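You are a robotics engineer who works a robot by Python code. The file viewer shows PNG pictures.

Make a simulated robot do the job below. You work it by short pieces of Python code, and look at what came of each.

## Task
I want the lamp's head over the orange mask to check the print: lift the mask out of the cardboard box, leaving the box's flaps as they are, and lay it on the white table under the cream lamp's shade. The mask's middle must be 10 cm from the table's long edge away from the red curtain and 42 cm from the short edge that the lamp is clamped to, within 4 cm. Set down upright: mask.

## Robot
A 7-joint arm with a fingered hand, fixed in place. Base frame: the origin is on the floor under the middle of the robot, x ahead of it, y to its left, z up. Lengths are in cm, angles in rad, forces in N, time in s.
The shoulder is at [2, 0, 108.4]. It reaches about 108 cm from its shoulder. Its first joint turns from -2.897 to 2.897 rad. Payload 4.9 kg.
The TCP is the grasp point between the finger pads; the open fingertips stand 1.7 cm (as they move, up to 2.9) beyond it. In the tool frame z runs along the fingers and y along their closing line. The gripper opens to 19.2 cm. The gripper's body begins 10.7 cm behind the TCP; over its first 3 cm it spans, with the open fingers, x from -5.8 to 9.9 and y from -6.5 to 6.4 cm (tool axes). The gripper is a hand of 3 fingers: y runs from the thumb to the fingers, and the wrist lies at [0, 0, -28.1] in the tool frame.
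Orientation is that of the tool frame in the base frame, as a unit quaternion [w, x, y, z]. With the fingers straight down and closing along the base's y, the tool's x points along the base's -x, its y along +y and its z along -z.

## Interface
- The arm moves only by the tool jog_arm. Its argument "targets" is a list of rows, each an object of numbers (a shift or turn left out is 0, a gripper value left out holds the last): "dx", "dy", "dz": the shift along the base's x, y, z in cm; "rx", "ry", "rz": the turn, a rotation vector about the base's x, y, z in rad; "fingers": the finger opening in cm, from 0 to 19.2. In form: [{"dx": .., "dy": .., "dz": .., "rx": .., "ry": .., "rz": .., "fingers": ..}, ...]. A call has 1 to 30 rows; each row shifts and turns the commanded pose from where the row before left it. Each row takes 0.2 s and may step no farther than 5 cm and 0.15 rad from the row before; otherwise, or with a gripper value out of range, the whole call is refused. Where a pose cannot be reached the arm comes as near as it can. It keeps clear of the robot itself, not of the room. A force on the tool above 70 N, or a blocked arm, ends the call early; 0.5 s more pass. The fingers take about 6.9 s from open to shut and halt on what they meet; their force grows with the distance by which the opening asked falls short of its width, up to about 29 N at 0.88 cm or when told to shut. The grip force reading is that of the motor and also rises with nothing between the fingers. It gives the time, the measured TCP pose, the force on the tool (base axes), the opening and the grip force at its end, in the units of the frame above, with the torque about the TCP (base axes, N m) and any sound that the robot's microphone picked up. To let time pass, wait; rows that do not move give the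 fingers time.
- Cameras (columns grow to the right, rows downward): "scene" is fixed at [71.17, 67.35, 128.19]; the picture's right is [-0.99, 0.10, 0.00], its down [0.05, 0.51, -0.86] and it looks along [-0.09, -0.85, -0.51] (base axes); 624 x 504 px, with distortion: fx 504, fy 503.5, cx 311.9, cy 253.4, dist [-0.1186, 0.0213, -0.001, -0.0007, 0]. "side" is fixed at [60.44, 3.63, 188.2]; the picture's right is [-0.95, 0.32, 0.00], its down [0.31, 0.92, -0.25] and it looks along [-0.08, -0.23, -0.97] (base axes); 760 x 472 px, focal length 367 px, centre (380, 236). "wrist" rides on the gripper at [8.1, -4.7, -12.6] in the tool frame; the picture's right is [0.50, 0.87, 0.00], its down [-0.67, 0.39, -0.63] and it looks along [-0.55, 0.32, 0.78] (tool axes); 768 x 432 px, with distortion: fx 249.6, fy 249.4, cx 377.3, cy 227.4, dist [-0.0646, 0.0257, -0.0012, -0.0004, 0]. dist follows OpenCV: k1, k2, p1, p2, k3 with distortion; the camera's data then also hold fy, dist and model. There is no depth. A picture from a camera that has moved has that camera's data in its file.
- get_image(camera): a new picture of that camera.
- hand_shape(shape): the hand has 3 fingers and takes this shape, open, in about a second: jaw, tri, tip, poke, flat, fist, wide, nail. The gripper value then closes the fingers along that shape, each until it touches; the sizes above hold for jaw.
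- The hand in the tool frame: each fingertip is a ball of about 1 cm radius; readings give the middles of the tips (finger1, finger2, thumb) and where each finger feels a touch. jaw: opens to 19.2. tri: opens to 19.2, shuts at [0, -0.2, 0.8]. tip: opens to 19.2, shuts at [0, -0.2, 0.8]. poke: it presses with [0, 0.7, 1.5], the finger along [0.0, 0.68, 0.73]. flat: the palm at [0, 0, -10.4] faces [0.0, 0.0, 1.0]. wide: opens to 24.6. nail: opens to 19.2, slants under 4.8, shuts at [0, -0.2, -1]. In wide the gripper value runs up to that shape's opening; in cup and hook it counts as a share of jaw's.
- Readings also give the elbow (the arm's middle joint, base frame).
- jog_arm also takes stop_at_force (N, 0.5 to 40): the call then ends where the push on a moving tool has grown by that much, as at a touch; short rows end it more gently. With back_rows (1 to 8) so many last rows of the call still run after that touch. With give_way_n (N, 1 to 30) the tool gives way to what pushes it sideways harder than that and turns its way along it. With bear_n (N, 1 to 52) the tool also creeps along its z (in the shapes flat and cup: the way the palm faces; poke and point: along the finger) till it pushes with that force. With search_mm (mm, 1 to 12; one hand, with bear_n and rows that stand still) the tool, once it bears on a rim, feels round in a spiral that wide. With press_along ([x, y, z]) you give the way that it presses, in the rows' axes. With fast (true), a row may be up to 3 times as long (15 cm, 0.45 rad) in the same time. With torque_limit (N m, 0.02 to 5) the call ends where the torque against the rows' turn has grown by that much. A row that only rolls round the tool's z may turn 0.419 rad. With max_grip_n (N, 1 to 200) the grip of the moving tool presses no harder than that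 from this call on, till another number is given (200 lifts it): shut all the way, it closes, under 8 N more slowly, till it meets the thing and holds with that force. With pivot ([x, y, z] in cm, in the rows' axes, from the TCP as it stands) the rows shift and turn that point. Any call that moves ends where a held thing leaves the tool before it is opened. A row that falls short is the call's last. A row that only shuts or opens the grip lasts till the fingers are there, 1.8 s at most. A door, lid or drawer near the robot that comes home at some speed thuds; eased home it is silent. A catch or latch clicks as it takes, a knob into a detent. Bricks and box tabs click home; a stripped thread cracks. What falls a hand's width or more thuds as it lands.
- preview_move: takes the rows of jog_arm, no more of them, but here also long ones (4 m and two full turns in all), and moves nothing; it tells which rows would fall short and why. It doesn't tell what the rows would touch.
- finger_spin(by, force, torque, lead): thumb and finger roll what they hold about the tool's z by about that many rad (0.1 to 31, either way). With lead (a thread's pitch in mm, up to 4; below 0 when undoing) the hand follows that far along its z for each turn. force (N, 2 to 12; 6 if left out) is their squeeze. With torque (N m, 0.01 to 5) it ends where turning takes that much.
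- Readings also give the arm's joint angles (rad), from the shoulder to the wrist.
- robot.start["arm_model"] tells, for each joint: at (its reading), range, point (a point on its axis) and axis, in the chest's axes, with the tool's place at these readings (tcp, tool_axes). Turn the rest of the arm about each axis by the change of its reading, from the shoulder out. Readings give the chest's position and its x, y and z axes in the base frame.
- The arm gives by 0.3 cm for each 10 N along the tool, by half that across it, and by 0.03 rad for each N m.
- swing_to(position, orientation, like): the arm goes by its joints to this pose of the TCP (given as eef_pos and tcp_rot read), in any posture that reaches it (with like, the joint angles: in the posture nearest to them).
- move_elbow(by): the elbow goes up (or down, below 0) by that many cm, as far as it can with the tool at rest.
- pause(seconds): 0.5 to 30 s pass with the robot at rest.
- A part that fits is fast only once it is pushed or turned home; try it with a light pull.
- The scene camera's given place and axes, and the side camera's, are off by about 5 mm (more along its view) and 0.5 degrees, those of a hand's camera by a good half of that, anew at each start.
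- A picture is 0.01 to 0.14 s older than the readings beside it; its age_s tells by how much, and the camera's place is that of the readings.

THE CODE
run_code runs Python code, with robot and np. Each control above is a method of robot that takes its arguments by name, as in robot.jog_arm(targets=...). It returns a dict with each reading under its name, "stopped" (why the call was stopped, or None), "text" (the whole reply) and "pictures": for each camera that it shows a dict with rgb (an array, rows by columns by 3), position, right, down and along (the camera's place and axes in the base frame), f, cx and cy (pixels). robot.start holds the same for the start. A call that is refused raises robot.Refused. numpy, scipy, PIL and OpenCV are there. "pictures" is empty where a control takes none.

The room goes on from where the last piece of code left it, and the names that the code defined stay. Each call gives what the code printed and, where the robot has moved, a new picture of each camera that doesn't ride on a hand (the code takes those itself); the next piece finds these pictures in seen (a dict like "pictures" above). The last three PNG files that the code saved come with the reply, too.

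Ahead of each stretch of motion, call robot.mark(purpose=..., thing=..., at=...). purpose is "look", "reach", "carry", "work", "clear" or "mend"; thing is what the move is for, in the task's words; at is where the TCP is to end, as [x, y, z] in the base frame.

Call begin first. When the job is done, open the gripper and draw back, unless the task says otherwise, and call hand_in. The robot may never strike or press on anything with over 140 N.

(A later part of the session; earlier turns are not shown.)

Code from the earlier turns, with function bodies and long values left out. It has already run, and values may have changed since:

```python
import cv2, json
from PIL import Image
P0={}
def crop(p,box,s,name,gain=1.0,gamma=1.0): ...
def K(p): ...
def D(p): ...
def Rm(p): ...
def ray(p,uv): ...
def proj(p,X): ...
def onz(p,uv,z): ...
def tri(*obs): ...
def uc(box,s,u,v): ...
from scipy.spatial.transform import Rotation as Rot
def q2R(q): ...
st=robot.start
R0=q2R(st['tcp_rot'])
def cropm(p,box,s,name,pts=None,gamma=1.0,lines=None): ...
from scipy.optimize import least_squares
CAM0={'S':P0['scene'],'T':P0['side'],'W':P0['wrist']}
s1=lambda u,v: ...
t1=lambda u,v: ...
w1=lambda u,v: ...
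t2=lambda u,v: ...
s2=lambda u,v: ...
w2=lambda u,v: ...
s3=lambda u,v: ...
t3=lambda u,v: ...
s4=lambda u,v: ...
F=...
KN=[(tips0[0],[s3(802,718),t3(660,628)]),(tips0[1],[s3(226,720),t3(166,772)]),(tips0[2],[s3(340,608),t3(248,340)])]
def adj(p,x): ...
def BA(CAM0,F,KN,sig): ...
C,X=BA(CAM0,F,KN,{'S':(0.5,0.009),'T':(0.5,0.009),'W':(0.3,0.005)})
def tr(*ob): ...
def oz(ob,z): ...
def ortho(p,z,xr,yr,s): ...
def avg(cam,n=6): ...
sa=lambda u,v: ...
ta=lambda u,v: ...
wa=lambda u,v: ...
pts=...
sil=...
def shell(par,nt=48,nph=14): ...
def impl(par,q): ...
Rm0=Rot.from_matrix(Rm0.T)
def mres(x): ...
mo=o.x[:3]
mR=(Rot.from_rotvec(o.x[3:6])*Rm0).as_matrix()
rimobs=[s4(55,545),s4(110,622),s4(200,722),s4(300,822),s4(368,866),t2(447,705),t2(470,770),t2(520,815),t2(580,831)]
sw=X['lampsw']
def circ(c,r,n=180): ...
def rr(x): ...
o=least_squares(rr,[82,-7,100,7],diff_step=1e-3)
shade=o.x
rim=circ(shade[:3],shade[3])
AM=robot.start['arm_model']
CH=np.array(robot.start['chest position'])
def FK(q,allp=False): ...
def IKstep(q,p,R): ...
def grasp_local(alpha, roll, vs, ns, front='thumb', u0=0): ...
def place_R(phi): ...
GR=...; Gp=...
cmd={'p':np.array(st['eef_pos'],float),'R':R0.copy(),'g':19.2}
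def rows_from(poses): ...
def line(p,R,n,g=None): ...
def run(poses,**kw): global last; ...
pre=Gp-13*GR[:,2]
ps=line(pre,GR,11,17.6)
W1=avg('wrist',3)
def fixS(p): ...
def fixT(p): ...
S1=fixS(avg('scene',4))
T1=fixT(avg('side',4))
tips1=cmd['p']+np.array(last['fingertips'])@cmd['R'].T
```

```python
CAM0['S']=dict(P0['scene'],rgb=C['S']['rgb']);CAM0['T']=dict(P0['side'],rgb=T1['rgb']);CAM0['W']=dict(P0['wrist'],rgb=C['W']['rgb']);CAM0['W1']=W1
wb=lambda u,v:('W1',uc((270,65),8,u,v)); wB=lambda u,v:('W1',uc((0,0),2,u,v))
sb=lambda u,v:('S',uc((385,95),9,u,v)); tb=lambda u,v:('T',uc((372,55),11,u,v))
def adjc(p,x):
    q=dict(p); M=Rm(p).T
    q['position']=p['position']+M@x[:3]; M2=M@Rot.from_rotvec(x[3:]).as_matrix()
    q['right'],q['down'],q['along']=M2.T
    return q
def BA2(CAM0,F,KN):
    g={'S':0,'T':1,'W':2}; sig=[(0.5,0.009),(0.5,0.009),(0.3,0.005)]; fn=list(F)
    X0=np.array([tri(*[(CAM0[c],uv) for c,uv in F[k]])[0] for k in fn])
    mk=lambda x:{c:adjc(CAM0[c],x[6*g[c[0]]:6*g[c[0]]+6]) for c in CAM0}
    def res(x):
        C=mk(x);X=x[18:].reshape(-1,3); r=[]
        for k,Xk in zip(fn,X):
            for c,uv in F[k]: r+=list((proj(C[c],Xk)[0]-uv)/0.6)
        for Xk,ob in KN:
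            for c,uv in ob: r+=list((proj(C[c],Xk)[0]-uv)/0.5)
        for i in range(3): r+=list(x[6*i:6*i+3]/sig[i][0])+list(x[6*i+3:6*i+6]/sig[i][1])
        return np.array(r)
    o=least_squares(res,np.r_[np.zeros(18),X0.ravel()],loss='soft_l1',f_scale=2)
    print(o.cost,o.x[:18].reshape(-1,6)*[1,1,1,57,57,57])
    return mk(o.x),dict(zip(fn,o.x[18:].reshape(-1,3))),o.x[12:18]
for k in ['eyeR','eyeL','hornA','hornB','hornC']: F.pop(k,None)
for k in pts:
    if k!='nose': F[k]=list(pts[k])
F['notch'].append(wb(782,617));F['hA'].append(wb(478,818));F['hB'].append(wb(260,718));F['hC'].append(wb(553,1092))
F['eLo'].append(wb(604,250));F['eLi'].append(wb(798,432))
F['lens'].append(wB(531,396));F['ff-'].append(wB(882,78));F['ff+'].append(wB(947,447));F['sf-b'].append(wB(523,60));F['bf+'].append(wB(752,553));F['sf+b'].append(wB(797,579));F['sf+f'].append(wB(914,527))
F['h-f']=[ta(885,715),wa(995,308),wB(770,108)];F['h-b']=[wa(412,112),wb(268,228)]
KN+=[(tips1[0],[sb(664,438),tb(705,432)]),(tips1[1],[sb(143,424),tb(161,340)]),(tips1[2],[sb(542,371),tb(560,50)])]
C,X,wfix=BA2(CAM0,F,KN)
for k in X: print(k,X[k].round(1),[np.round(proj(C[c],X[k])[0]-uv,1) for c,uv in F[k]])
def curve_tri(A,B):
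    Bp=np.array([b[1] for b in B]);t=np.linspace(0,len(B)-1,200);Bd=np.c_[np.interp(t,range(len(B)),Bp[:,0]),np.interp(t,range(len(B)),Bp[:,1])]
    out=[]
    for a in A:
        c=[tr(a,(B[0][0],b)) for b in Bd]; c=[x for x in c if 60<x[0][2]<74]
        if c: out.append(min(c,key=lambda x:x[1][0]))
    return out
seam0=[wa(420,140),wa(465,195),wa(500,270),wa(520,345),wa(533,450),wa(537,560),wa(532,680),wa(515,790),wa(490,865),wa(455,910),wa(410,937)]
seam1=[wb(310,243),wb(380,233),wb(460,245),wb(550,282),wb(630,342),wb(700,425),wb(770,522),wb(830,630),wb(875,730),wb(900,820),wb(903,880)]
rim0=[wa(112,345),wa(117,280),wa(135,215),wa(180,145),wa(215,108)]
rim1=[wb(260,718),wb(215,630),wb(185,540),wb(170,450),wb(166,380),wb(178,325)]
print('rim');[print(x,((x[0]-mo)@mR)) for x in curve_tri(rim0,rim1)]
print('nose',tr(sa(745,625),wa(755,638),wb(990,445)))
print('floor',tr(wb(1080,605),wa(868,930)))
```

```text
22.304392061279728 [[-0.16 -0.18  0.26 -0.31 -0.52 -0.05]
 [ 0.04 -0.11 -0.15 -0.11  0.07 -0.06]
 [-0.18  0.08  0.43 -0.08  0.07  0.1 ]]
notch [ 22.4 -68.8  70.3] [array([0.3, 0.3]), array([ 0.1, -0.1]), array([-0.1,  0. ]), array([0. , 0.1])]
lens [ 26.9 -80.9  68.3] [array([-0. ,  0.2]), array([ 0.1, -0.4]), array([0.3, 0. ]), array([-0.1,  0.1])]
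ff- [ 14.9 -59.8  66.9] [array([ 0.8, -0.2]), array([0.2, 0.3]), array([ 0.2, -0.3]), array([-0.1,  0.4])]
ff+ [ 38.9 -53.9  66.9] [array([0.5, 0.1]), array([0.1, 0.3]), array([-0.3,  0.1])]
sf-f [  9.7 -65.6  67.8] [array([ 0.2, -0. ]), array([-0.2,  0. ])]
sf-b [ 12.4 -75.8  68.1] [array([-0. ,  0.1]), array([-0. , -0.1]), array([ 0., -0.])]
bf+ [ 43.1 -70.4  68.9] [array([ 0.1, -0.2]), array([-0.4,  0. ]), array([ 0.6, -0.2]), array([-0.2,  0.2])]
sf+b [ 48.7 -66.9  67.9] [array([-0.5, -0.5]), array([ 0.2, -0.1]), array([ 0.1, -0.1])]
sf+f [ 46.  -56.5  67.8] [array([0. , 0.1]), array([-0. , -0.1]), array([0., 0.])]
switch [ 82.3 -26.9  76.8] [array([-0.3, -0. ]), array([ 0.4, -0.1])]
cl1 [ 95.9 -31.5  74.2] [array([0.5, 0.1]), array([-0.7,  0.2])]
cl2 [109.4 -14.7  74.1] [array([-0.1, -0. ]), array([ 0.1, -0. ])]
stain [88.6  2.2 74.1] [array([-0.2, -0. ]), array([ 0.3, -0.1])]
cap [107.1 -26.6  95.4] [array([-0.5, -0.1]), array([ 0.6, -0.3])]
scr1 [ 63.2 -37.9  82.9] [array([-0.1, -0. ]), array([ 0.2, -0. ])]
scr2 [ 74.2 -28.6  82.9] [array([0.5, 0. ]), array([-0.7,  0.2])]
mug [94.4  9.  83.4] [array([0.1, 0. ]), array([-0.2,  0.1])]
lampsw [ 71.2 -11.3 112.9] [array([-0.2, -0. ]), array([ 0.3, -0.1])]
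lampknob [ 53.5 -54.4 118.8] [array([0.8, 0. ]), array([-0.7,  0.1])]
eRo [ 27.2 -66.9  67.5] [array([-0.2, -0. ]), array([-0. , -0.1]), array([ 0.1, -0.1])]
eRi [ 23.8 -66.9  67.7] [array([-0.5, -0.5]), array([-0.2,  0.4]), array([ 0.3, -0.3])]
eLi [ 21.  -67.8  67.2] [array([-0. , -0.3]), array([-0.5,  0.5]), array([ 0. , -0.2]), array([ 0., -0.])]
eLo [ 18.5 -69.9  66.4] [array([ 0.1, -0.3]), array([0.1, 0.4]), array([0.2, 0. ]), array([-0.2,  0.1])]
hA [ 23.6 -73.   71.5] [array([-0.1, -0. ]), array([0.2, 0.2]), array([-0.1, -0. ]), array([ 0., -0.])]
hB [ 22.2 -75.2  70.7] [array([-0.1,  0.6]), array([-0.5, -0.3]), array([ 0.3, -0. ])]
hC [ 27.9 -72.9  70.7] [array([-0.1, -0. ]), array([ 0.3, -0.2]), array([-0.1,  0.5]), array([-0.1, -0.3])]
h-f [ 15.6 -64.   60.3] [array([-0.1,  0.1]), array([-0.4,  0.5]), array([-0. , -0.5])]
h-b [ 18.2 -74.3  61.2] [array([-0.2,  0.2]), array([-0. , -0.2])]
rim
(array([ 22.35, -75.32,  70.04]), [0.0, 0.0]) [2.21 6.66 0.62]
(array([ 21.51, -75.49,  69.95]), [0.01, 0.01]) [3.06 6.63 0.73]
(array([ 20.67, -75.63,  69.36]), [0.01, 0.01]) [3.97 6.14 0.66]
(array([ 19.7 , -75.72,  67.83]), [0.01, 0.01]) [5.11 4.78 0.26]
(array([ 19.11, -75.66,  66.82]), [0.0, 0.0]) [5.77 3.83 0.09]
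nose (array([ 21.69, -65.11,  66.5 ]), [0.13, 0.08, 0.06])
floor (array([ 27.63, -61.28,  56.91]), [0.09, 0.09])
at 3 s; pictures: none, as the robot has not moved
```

```python
MP={k:X[k] for k in ['eRo','eRi','eLi','eLo','notch','hA','hB','hC']};MP['nose']=tr(sa(745,625),wa(755,638),wb(990,445))[0]
sil2=sil+[wb(215,630),wb(185,540),wb(166,400),wb(178,325),wb(215,280),wb(300,222),wb(420,165),wb(520,135),wb(640,125),wb(780,145),wb(880,195),wb(960,280),wb(1005,370),wb(1000,720),wb(960,825),wb(880,965),wb(780,1065),wb(640,1132),tb(500,362),tb(548,420),tb(572,500)]
def shell2(par,nv=40,nt=25):
    a,b1,b2,d,e,pw1,pd1,pw2,pd2=par
    s=np.sin(np.linspace(-np.pi/2,np.pi/2,nv))[:,None]; v=np.where(s>0,b1,b2)*s
    return sect(par,v,nt)
def wd(par,v):
    a,b1,b2,d,e,pw1,pd1,pw2,pd2=par
    s=np.clip(np.abs(v)/np.where(v>0,b1,b2),0,1);pw=np.where(v>0,pw1,pw2);pd=np.where(v>0,pd1,pd2)
    return a*(1-s**pw)**(1/pw)+1e-3,d*(1-s**pd)**(1/pd)+1e-3
def sect(par,v,nt):
    w,dd=wd(par,v);t=np.linspace(0,np.pi,nt)[None];sp=lambda x,e:np.sign(x)*np.abs(x)**e
    return np.stack([w*sp(np.cos(t),par[4]),v+0*t,dd*sp(np.sin(t),par[4])],-1)
def impl2(par,q):
    w,dd=wd(par,q[1]);e=par[4];f=((abs(q[0])/w)**(2/e)+(abs(q[2])/dd)**(2/e))**(e/2)
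    return np.hypot(q[0],q[2])*(1-1/f)
def pdist(poly,uv):
    a=poly[:-1];b=poly[1:];d=b-a;t=np.clip(((uv-a)*d).sum(1)/(d*d).sum(1),0,1);e=uv-(a+t[:,None]*d);i=np.argmin((e*e).sum(1))
    return np.linalg.norm(e[i])*np.sign(d[i,0]*e[i,1]-d[i,1]*e[i,0])
def mres(x):
    o=x[:3];R=(Rot.from_rotvec(x[3:6])*Rm0).as_matrix();vs=x[6];par=x[7:]
    Pw=shell2(par,50,31).reshape(-1,3)@R.T+o
    sc={c:np.linalg.norm(C[c]['position']-o)/C[c]['f'] for c in C}
    H={c:cv2.convexHull(proj(C[c],Pw).astype(np.float32)) for c in C}
    r=[cv2.pointPolygonTest(H[c],(float(uv[0]),float(uv[1])),True)*sc[c]/0.2 for c,uv in sil2]
    se=sect(par,np.array([[vs]]),60)[0]@R.T+o; U={c:proj(C[c],se) for c in C}
    r+=[pdist(U[c],np.array(uv))*sc[c]/0.08 for c,uv in seam0+seam1]
    r+=[pdist(U[c],np.array(uv))*sc[c]/0.15 for c,uv in [sa(240,447),sa(320,435),sa(440,420)]]
    L={k:(MP[k]-o)@R for k in MP}
    for k in L:
        if k!='nose': r.append(impl2(par,L[k])/(0.6 if k[0]=='h' else 0.3))
    r+=[L['nose'][0]/0.2,L['notch'][0]/0.1,L['hA'][0]/0.1,(L['eRo'][0]+L['eLo'][0])/0.3,(L['eRi'][0]+L['eLi'][0])/0.3,(L['eRo'][1]-L['eLo'][1])/0.2,(L['eRo'][2]-L['eLo'][2])/0.2]
    r+=[(par[4]-1)/0.3]+list((par[5:]-2.3)/0.7)
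    return np.array(r,float)
hs=np.r_[.02,.02,.02,.002,.002,.002,.02,.02,.02,.02,.02,.004,.01,.01,.01,.01]
o=least_squares(mres,np.r_[mo,(Rot.from_matrix(mR)*Rm0.inv()).as_rotvec(),3,6.8,7.8,12,6.2,0.85,2.2,2.5,2.2,2.5],x_scale=hs,jac=lambda x:np.array([(mres(x+e)-mres(x-e))/(2*np.linalg.norm(e)) for e in np.diag(hs)]).T,max_nfev=60)
mo=o.x[:3];mR=(Rot.from_rotvec(o.x[3:6])*Rm0).as_matrix();mpar=o.x[7:];vseam=o.x[6]
print(o.cost,mo,vseam,mpar,mR.T,sep='\n'); print('sd',np.sqrt(np.diag(np.linalg.inv(o.jac.T@o.jac))))
ML={k:(MP[k]-mo)@mR for k in MP}
for k in MP: print(k,ML[k])
Sw=shell2(mpar)@mR.T+mo
print('lowest',Sw.reshape(-1,3)[Sw[...,2].argmin()])
def mlines(o,R):
    Sw=shell2(mpar)@R.T+o
    return [Sw[:,j] for j in (0,12,24)]+[sect(mpar,np.array([[v]]),30)[0]@R.T+o for v in (vseam,0,-4,-8)]
ln=mlines(mo,mR)
a=cropm(C['S'],(385,155,465,250),8,None,None,0.8,ln);b=cropm(C['T'],(370,65,450,160),8,None,None,0.7,ln)
Image.fromarray(np.hstack([a,b])).save('a.png')
cropm(C['W'],(245,0,365,120),7,'b.png',None,0.8,ln)
cropm(C['W1'],(270,65,420,220),6,'c.png',None,0.8,ln)
```

```text
48.72612129340374
[ 24.38 -72.07  65.04]
2.260316775716287
[ 6.81  6.55 14.07  5.73  0.78  2.14  2.81  2.33  4.42]
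[[-0.94 -0.32 -0.14]
 [ 0.02 -0.44  0.9 ]
 [-0.35  0.84  0.42]]
sd [0.04 0.26 0.47 0.01 0.01 0.01 0.53 0.05 0.48 0.57 0.09 0.02 0.2  0.41 0.17 0.54]
eRo [-4.59 -0.    4.36]
eRi [-1.51  0.14  5.65]
eLi [ 1.55 -0.02  5.62]
eLo [4.61 0.16 4.41]
notch [0.14 3.26 5.62]
hA [0.1  6.16 2.18]
hB [2.27 6.37 0.47]
hC [-3.82  5.57  0.41]
nose [ 0.09 -1.79  7.39]
lowest [ 23.32 -66.21  52.32]
at 3 s; pictures: a.png, b.png, c.png
```

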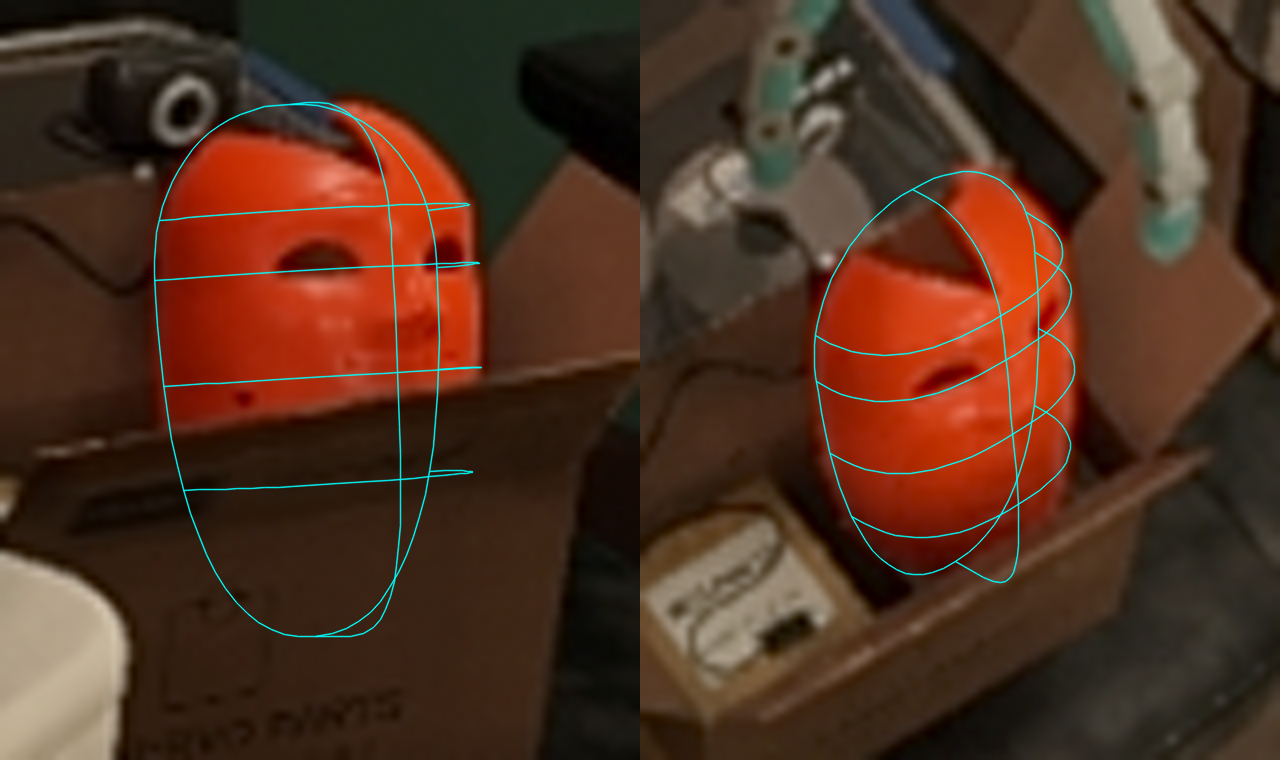

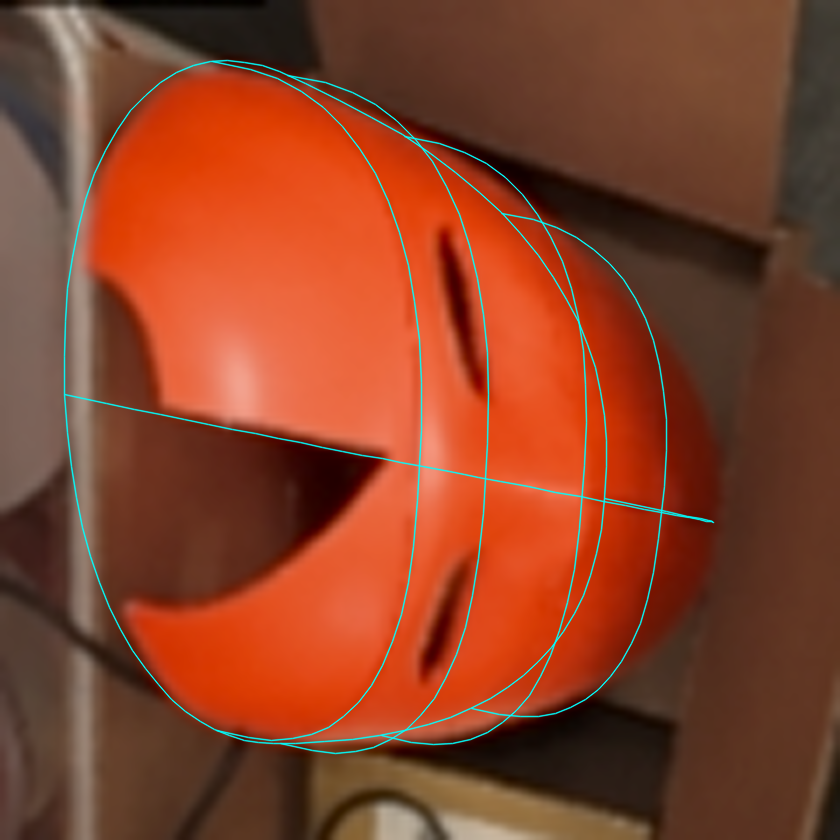

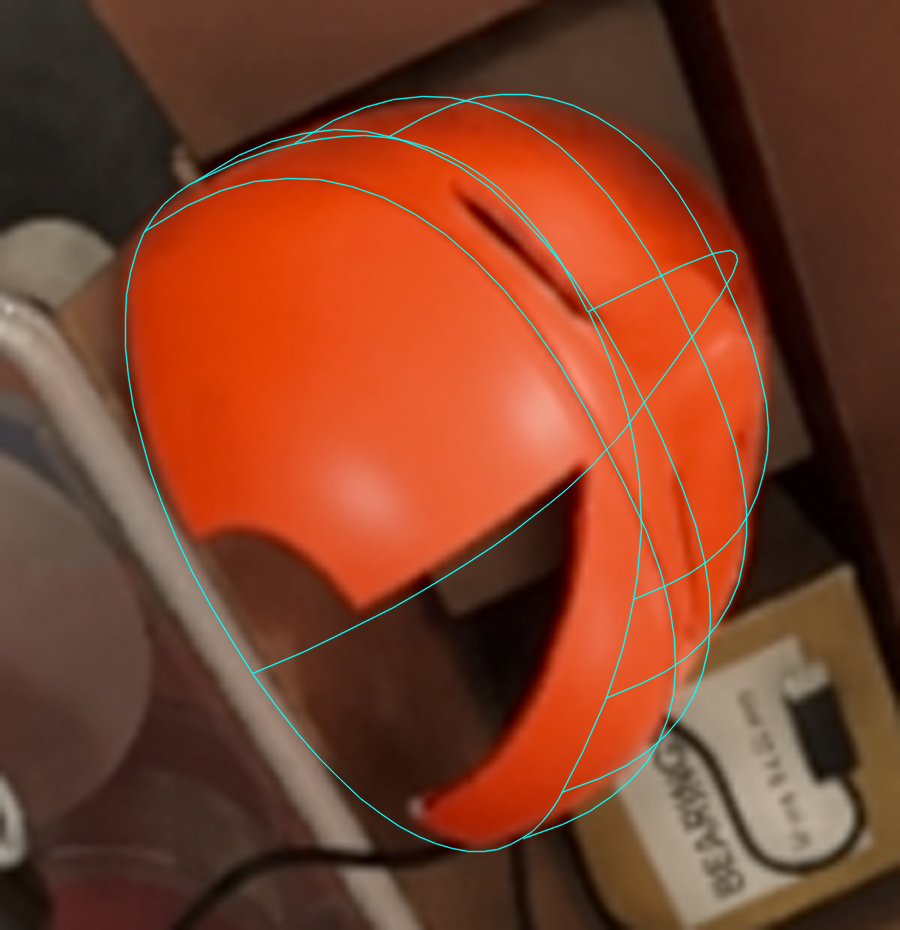

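```python
from scipy.spatial import cKDTree
def quad(a,b,c,d,n=60):
    s=np.linspace(0,1,n)[:,None,None];t=np.linspace(0,1,n)[None,:,None]
    return ((a*(1-s)+b*s)*(1-t)+(d*(1-s)+c*s)*t).reshape(-1,3)
hf=np.array([15.5,-63.9,60.5]);hb=np.array([18.15,-74.4,60.7]);Hf=np.array([40.2,-57.8,60.4]);Hb=np.array([42.9,-68.2,60.5])
bfm=tr(wa(105,55),wb(78,420));print('back flap -x top',bfm, oz(wb(78,420),68.9))
bfm=oz(wb(78,420),68.9)
cab=np.array([[28.5,-76,68.5],[29.7,-74,69],[31.7,-71.2,64.9],[36.5,-70.6,68.5]]);cab=np.concatenate([np.linspace(cab[i],cab[i+1],20) for i in range(3)])
OB={'sideflap':quad(hf,hb,X['sf-b'],X['sf-f']),'frontflap':quad(hf,Hf,X['ff+'],X['ff-']),'backflap':quad(hb,Hb,X['bf+'],bfm),'cable':cab,
    'frontwall':quad(hf,Hf,Hf-[0,0,14],hf-[0,0,14]),'sidewall':quad(hf,hb,hb-[0,0,14],hf-[0,0,14]),'backwall':quad(hb,Hb,Hb-[0,0,14],hb-[0,0,14])}
TR={k:cKDTree(v) for k,v in OB.items()}
Mpts=shell2(mpar,120,80).reshape(-1,3)
def fing(p,R,r):
    out=[]
    for az in np.radians([30,150,270]):
        e=np.array([np.cos(az),np.sin(az),0]);kp=[r*e+[0,0,.8],r*e+[0,0,-1.6],(r-0.85)*e+[0,0,-5.5],5*e+[0,0,-11.5]]
        out.append(np.concatenate([np.linspace(kp[i],kp[i+1],10) for i in range(3)])@R.T+p)
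    return out
mt=cKDTree(Mpts@mR.T+mo)
for al,ro,vs,ns in [(13,7,0.8,1.3),(14,7,0.8,1.5),(14,8,0.5,1.5),(14,8,1.0,1.4)]:
    gp,gR=grasp_local(np.radians(al),np.radians(ro),vs,ns,'f1',-0.1);Gp,GR=mo+mR@gp,mR@gR
    print(al,ro,vs,ns,Gp,GR[:,2],'wrist dist',np.linalg.norm(Gp-28.1*GR[:,2]-[2,0,108.35]))
    for nm,fp in zip(['f1','f2','th'],fing(Gp,GR,9.75)):
        print('  ',nm,fp[0],{k:round(t.query(fp)[0].min()-1.1,1) for k,t in list(TR.items())[:4]},'mask',round(mt.query(fp)[0].min()-1.1,1))
    print(robot.preview_move(targets=rows_from(line(Gp,GR,10)))['text'])
```

```text
back flap -x top (array([ 18.89, -76.38,  69.54]), [0.08, 0.08]) [ 18.93 -76.47  68.9 ]
13 7 0.8 1.3 [ 22.45 -67.47  67.99] [-0.05  0.2  -0.98] wrist dist 77.26913591376238
   f1 [ 18.81 -58.46  69.17] {'sideflap': np.float64(9.0), 'frontflap': np.float64(1.2), 'backflap': np.float64(14.3), 'cable': np.float64(15.5)} mask 8.3
   f2 [ 32.05 -68.59  66.44] {'sideflap': np.float64(14.9), 'frontflap': np.float64(9.3), 'backflap': np.float64(2.6), 'cable': np.float64(1.6)} mask 0.6
   th [ 16.38 -74.87  66.01] {'sideflap': np.float64(0.8), 'frontflap': np.float64(11.2), 'backflap': np.float64(1.3), 'cable': np.float64(10.7)} mask 0.6
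every row is in reach
fingertips at the last pose, as now bent (base frame): [[18.6, -58.4, 69.2], [31.8, -68.5, 66.5], [16.1, -74.9, 66.2]]
14 7 0.8 1.5 [ 22.37 -67.27  68.  ] [-0.05  0.18 -0.98] wrist dist 76.57272818018734
   f1 [ 18.73 -58.25  69.01] {'sideflap': np.float64(9.0), 'frontflap': np.float64(1.1), 'backflap': np.float64(14.5), 'cable': np.float64(15.8)} mask 8.4
   f2 [ 31.98 -68.42  66.53] {'sideflap': np.float64(14.9), 'frontflap': np.float64(9.2), 'backflap': np.float64(2.8), 'cable': np.float64(1.8)} mask 0.6
   th [ 16.31 -74.71  66.1 ] {'sideflap': np.float64(0.8), 'frontflap': np.float64(11.1), 'backflap': np.float64(1.4), 'cable': np.float64(10.8)} mask 0.6
every row is in reach
fingertips at the last pose, as now bent (base frame): [[18.6, -58.2, 69.1], [31.7, -68.3, 66.6], [16.1, -74.7, 66.3]]
14 8 0.5 1.5 [ 22.36 -67.14  67.73] [-0.06  0.17 -0.98] wrist dist 76.44905111910917
   f1 [ 18.67 -58.14  68.74] {'sideflap': np.float64(8.9), 'frontflap': np.float64(0.9), 'backflap': np.float64(14.5), 'cable': np.float64(15.7)} mask 8.4
   f2 [ 31.95 -68.23  66.13] {'sideflap': np.float64(14.8), 'frontflap': np.float64(8.8), 'backflap': np.float64(2.9), 'cable': np.float64(1.9)} mask 0.6
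   th [ 16.33 -74.63  65.96] {'sideflap': np.float64(0.8), 'frontflap': np.float64(11.0), 'backflap': np.float64(1.4), 'cable': np.float64(10.7)} mask 0.5
every row is in reach
fingertips at the last pose, as now bent (base frame): [[18.5, -58.1, 68.8], [31.7, -68.1, 66.2], [16.1, -74.6, 66.1]]
14 8 1.0 1.4 [ 22.41 -67.44  68.14] [-0.06  0.17 -0.98] wrist dist 76.67916575359408
   f1 [ 18.71 -58.44  69.14] {'sideflap': np.float64(8.9), 'frontflap': np.float64(1.2), 'backflap': np.float64(14.5), 'cable': np.float64(15.7)} mask 8.3
   f2 [ 32.   -68.54  66.53] {'sideflap': np.float64(14.9), 'frontflap': np.float64(9.3), 'backflap': np.float64(2.7), 'cable': np.float64(1.7)} mask 0.6
   th [ 16.37 -74.94  66.37] {'sideflap': np.float64(1.0), 'frontflap': np.float64(11.4), 'backflap': np.float64(1.3), 'cable': np.float64(10.7)} mask 0.6
every row is in reach
fingertips at the last pose, as now bent (base frame): [[18.6, -58.4, 69.2], [31.8, -68.4, 66.6], [16.1, -74.9, 66.5]]
at 3 s; pictures: scene, side
```

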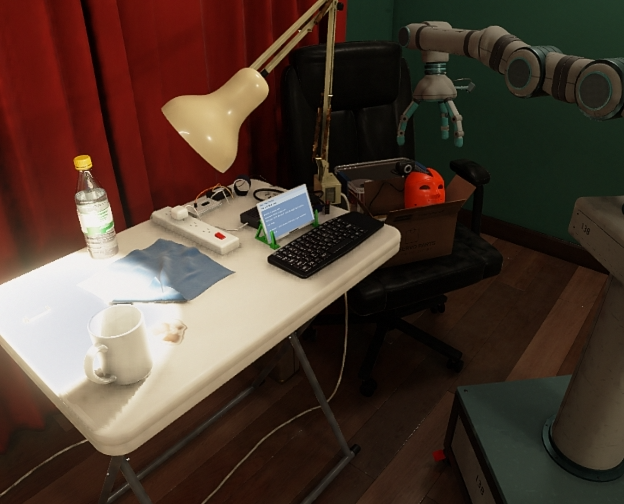

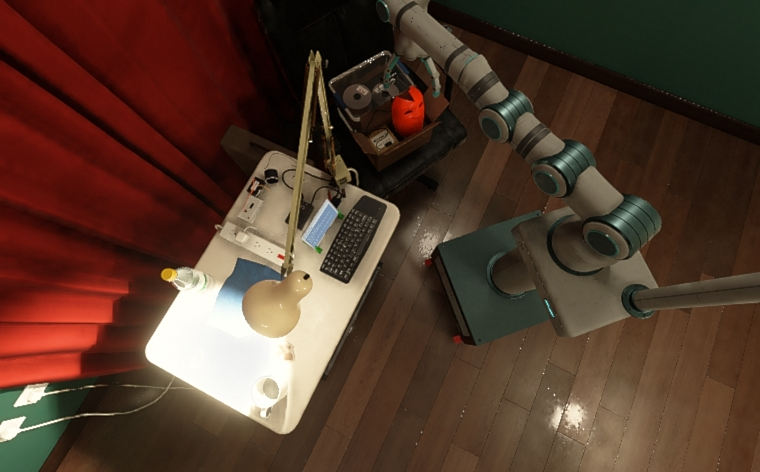

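```python
gp,gR=grasp_local(np.radians(12),np.radians(7),0.8,1.3,'f1',-0.2);Gp,GR=mo+mR@gp,mR@gR
ps=line(Gp,GR,12)
pv=robot.preview_move(targets=rows_from(ps))['text'];print(pv)
assert pv.startswith('every row')
robot.mark(purpose='reach',thing='orange mask',at=[float(x) for x in Gp])
run(ps);print(Gp)
def snap(n=3):
    global Sx,Tx,Wx,tp,tR,tips
    Sx=fixS(avg('scene',n));Tx=fixT(avg('side',n));Wx=adjc(avg('wrist',n),wfix)
    tp=np.array(last['eef_pos']);tR=q2R(last['tcp_rot']);tips=tp+np.array(last['fingertips'])@tR.T
    return Sx,Tx,Wx
S2,T2,W2=snap()
cropm(W2,(0,0,768,432),2,'a.png',np.array(list(MP.values())),0.8,mlines(mo,mR))
a=cropm(S2,(380,130,480,230),8,None,tips,0.7);b=cropm(T2,(365,55,465,155),8,None,tips,0.7)
Image.fromarray(np.hstack([a,b])).save('b.png')
```

```text
every row is in reach
fingertips at the last pose, as now bent (base frame): [[18.8, -58.4, 69.5], [31.9, -68.4, 66.5], [16.2, -74.8, 66.2]]
time: 5.5
eef_pos: [22.48, -67.35, 68.0]
tcp_rot: [-0.06, 0.321, 0.941, 0.093]
ft_force: [-0.5, 0.3, -0.8]
ft_torque: [0.01, -0.03, 0.0]
gripper_width: 17.32
finger_force: 0.0
shape: jaw
fingertips: [[8.42, 4.88, 0.78], [-8.42, 4.9, 0.82], [-0.01, -9.76, 0.62]]
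joint angles: [1.19, 1.431, -0.009, 0.578, 0.028, 1.36, -2.112]
elbow: [15.65, -33.67, 109.42]
joints allow a turn about the tool's z of: [5.061, -0.873]
chest position: [-0.02, -0.03, 108.33]
chest axes: [[1.0, 0.0001, 0.0], [-0.0001, 1.0, 0.0001], [0.0, -0.0001, 1.0]]
[ 22.56 -67.46  68.07]
at 6 s; pictures: scene, side, a.png, b.png
```

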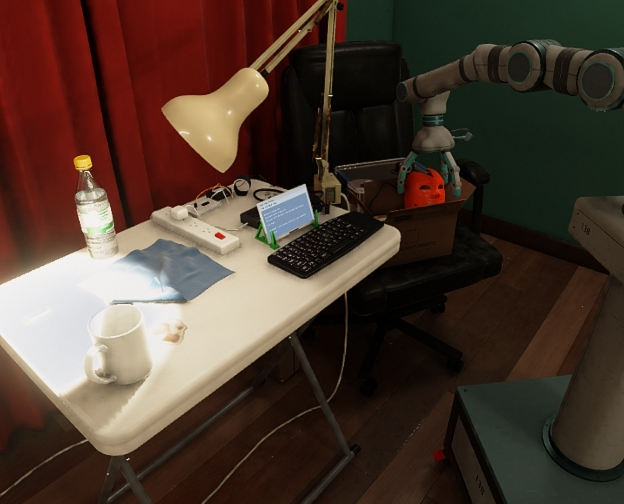

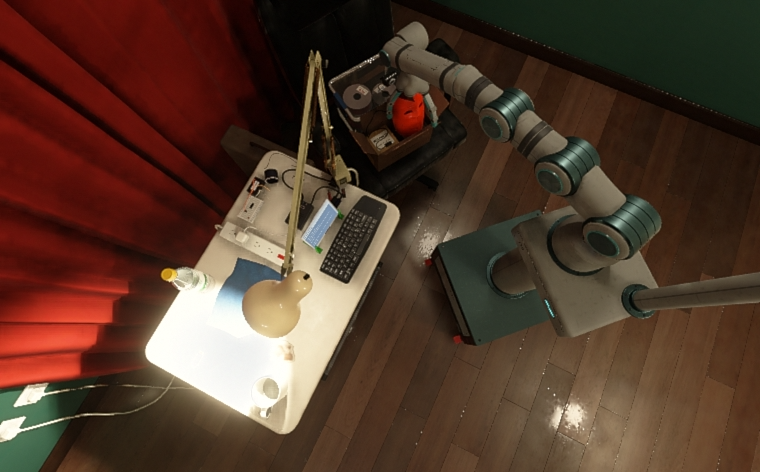

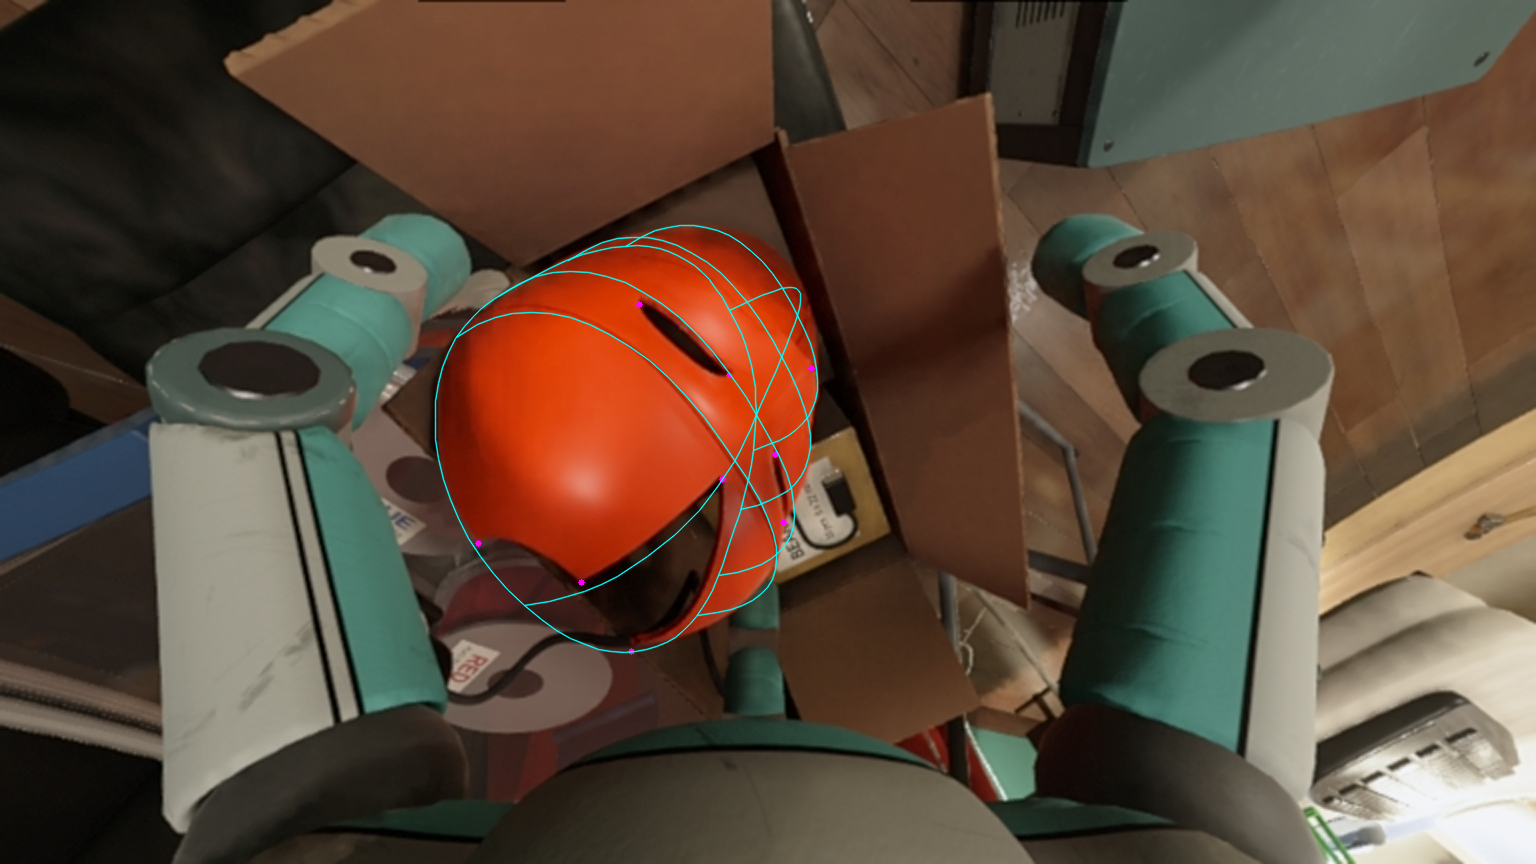

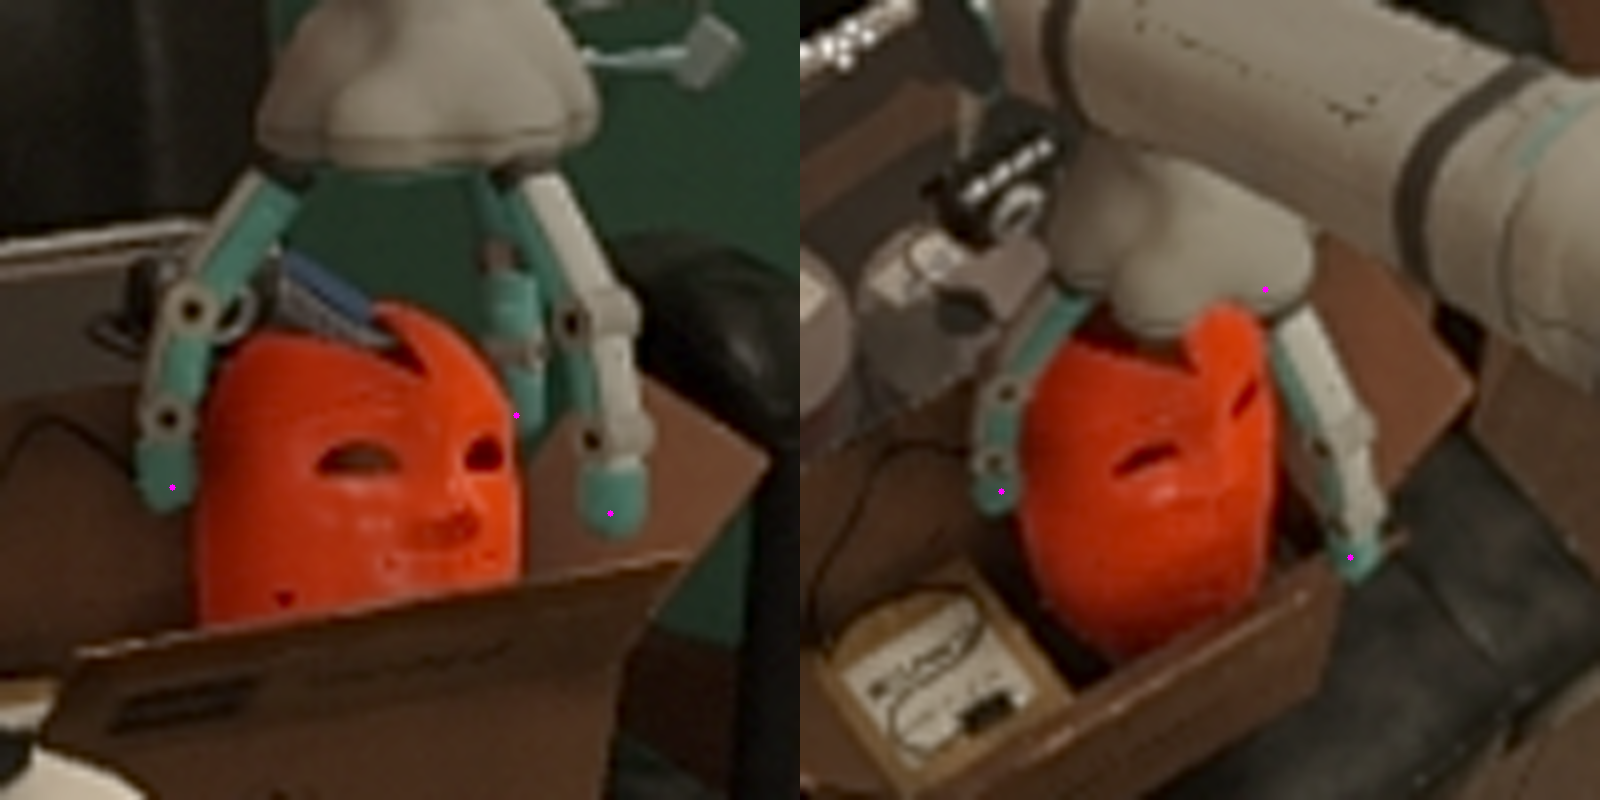

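```python
run([(cmd['p'],cmd['R'],13.0),(cmd['p'],cmd['R'],13.0)],max_grip_n=14)
S3,T3,W3=snap()
print((tips-mo)@mR)
cropm(W3,(0,0,768,432),2,'a.png',np.array(list(MP.values())),0.8)
a=cropm(S3,(380,130,480,230),8,None,np.r_[tips,list(MP.values())],0.7);b=cropm(T3,(365,55,465,155),8,None,np.r_[tips,list(MP.values())],0.7)
Image.fromarray(np.hstack([a,b])).save('b.png')
```

```text
time: 7.2
eef_pos: [22.37, -67.32, 68.07]
tcp_rot: [-0.06, 0.321, 0.941, 0.091]
ft_force: [0.4, -1.8, 0.8]
mean force: [0.06, -0.53, 0.45]
ft_torque: [-0.07, 0.07, 0.01]
gripper_width: 12.75
finger_force: 2.3
shape: jaw
fingertips: [[5.41, 3.23, 0.81], [-6.56, 4.21, 0.8], [-0.09, -8.45, 0.75]]
touch: [-, [-6.36, 3.56, 0.89], [-0.46, -8.0, 0.85]]
joint angles: [1.19, 1.422, -0.005, 0.588, 0.026, 1.353, -2.112]
elbow: [15.46, -33.97, 109.68]
joints allow a turn about the tool's z of: [5.061, -0.873]
chest position: [-0.02, -0.03, 108.33]
chest axes: [[1.0, 0.0001, 0.0], [-0.0001, 1.0, 0.0001], [0.0, -0.0001, 1.0]]
[[ 0.15 -1.51 11.94]
 [-6.95 -0.26  2.33]
 [ 7.12  1.65  1.54]]
at 7 s; pictures: scene, side, a.png, b.png
```

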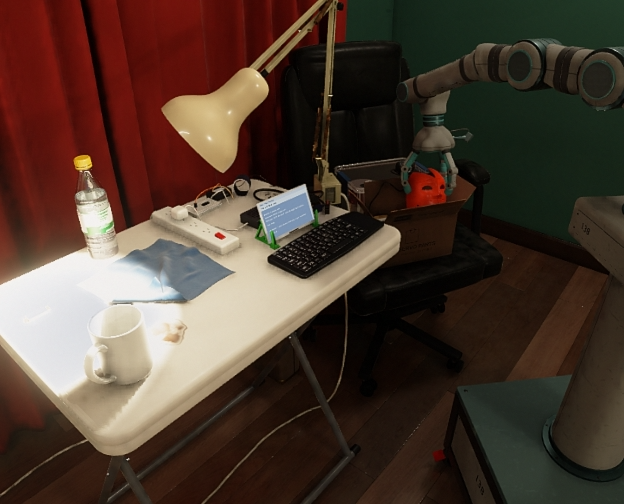

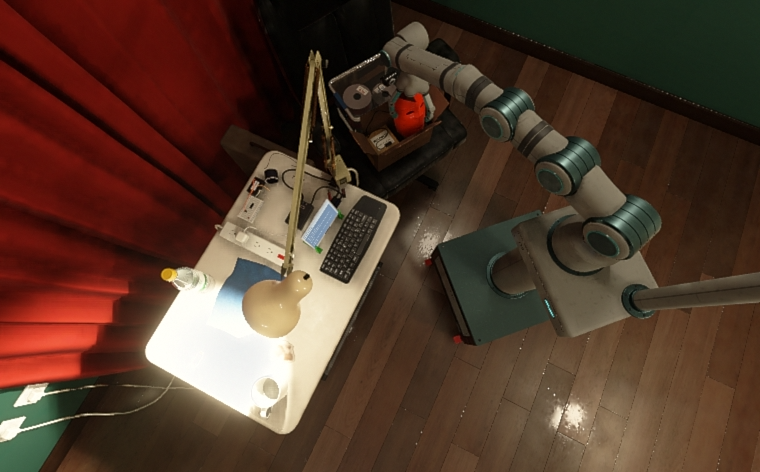

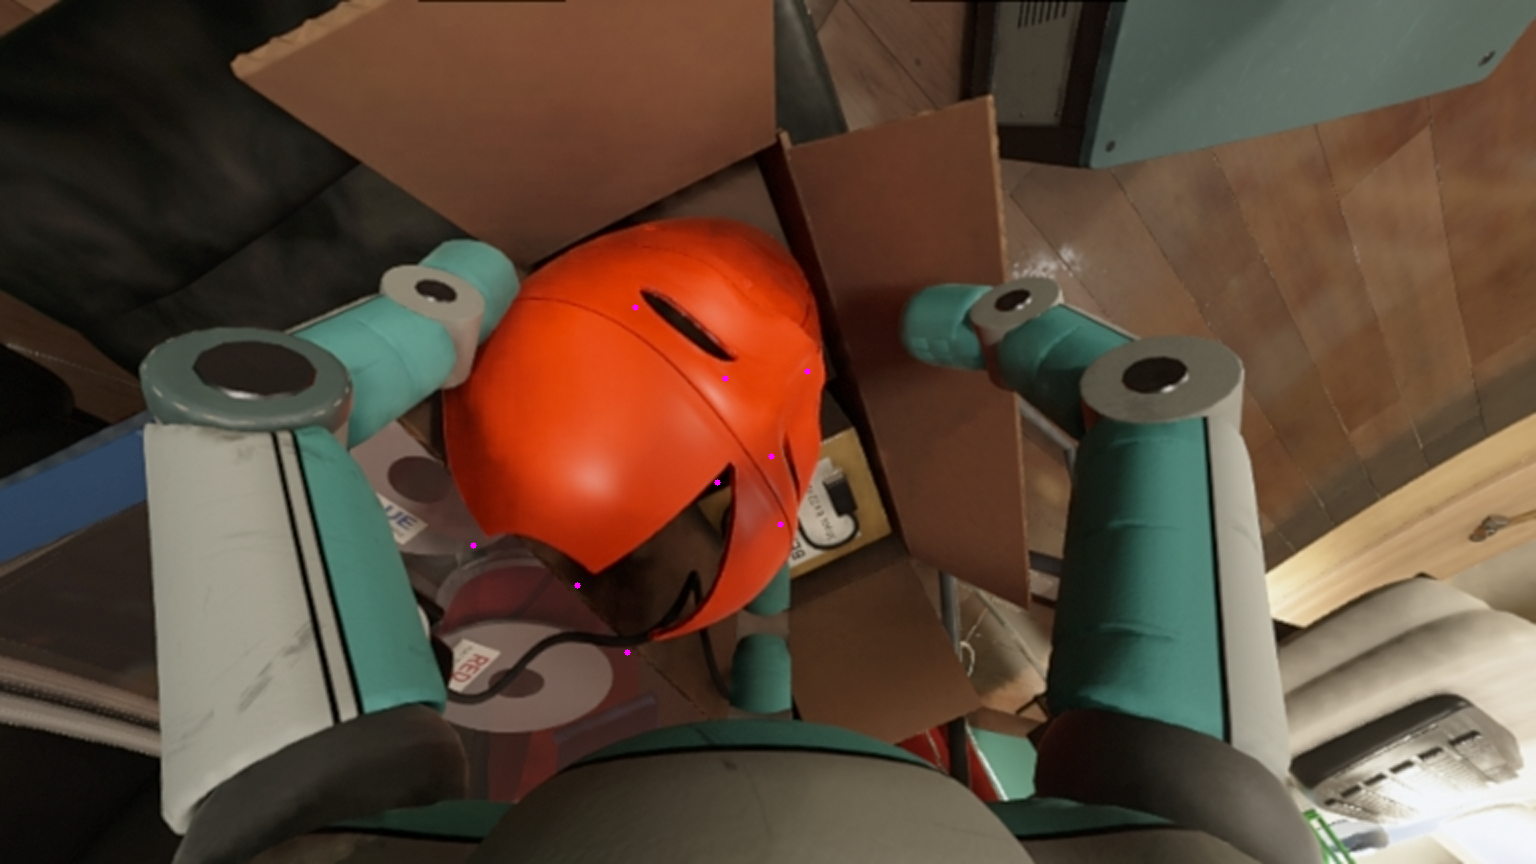

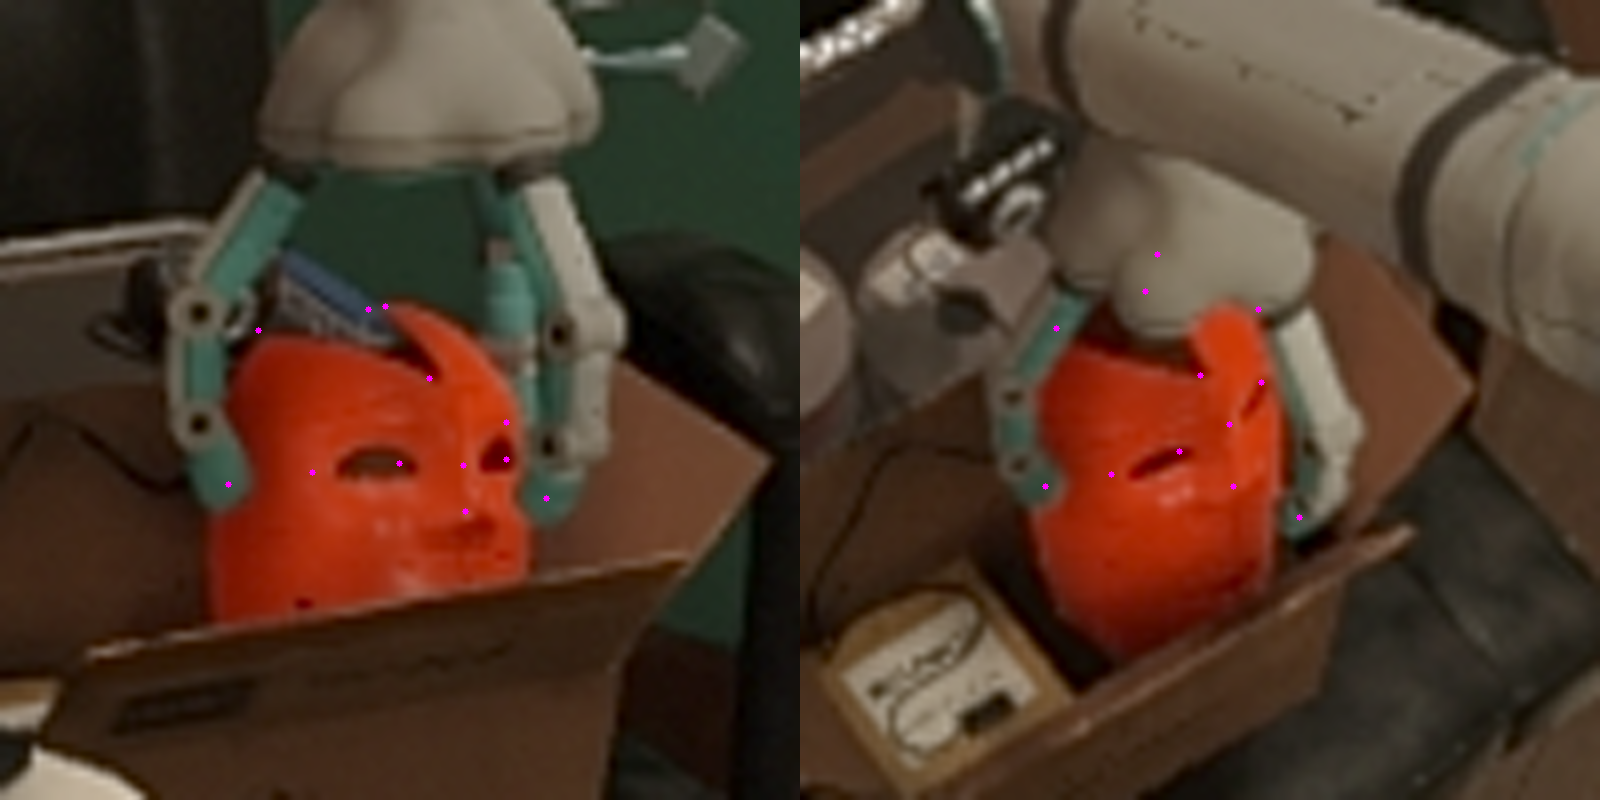

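```python
run([(cmd['p'],cmd['R'],9.8),(cmd['p'],cmd['R'],9.8)],max_grip_n=14)
def show(Sx,Tx,Wx,sb_=(380,130,480,230),tb_=(365,55,465,155),pts=None,s=8):
    cropm(Wx,(0,0,768,432),2,'a.png',pts,0.8)
    pp=tips if pts is None else np.r_[tips,pts]
    a=cropm(Sx,sb_,s,None,pp,0.7);b=cropm(Tx,tb_,s,None,pp,0.7)
    Image.fromarray(np.hstack([a,b])).save('b.png')
S4,T4,W4=snap()
print((tips-mo)@mR)
show(S4,T4,W4,pts=np.array(list(MP.values())))
```

```text
time: 8.0
eef_pos: [22.4, -67.36, 68.12]
tcp_rot: [-0.061, 0.321, 0.941, 0.091]
ft_force: [0.7, -1.4, 0.1]
mean force: [-0.18, -0.6, 0.41]
ft_torque: [-0.04, 0.02, -0.03]
gripper_width: 12.09
finger_force: 13.9
shape: jaw
fingertips: [[4.23, 2.48, 0.57], [-6.42, 4.3, 0.67], [0.02, -8.35, 0.68]]
touch: [-, [-6.18, 3.64, 0.87], [-0.4, -7.9, 0.78]]
joint angles: [1.19, 1.424, -0.005, 0.586, 0.028, 1.354, -2.112]
elbow: [15.46, -33.97, 109.68]
joints allow a turn about the tool's z of: [5.061, -0.873]
chest position: [-0.02, -0.03, 108.33]
chest axes: [[1.0, 0.0001, 0.0], [-0.0001, 1.0, 0.0001], [0.0, -0.0001, 1.0]]
[[ 0.11 -0.91 10.6 ]
 [-6.99 -0.12  2.49]
 [ 7.06  1.75  1.68]]
at 8 s; pictures: scene, side, a.png, b.png
```

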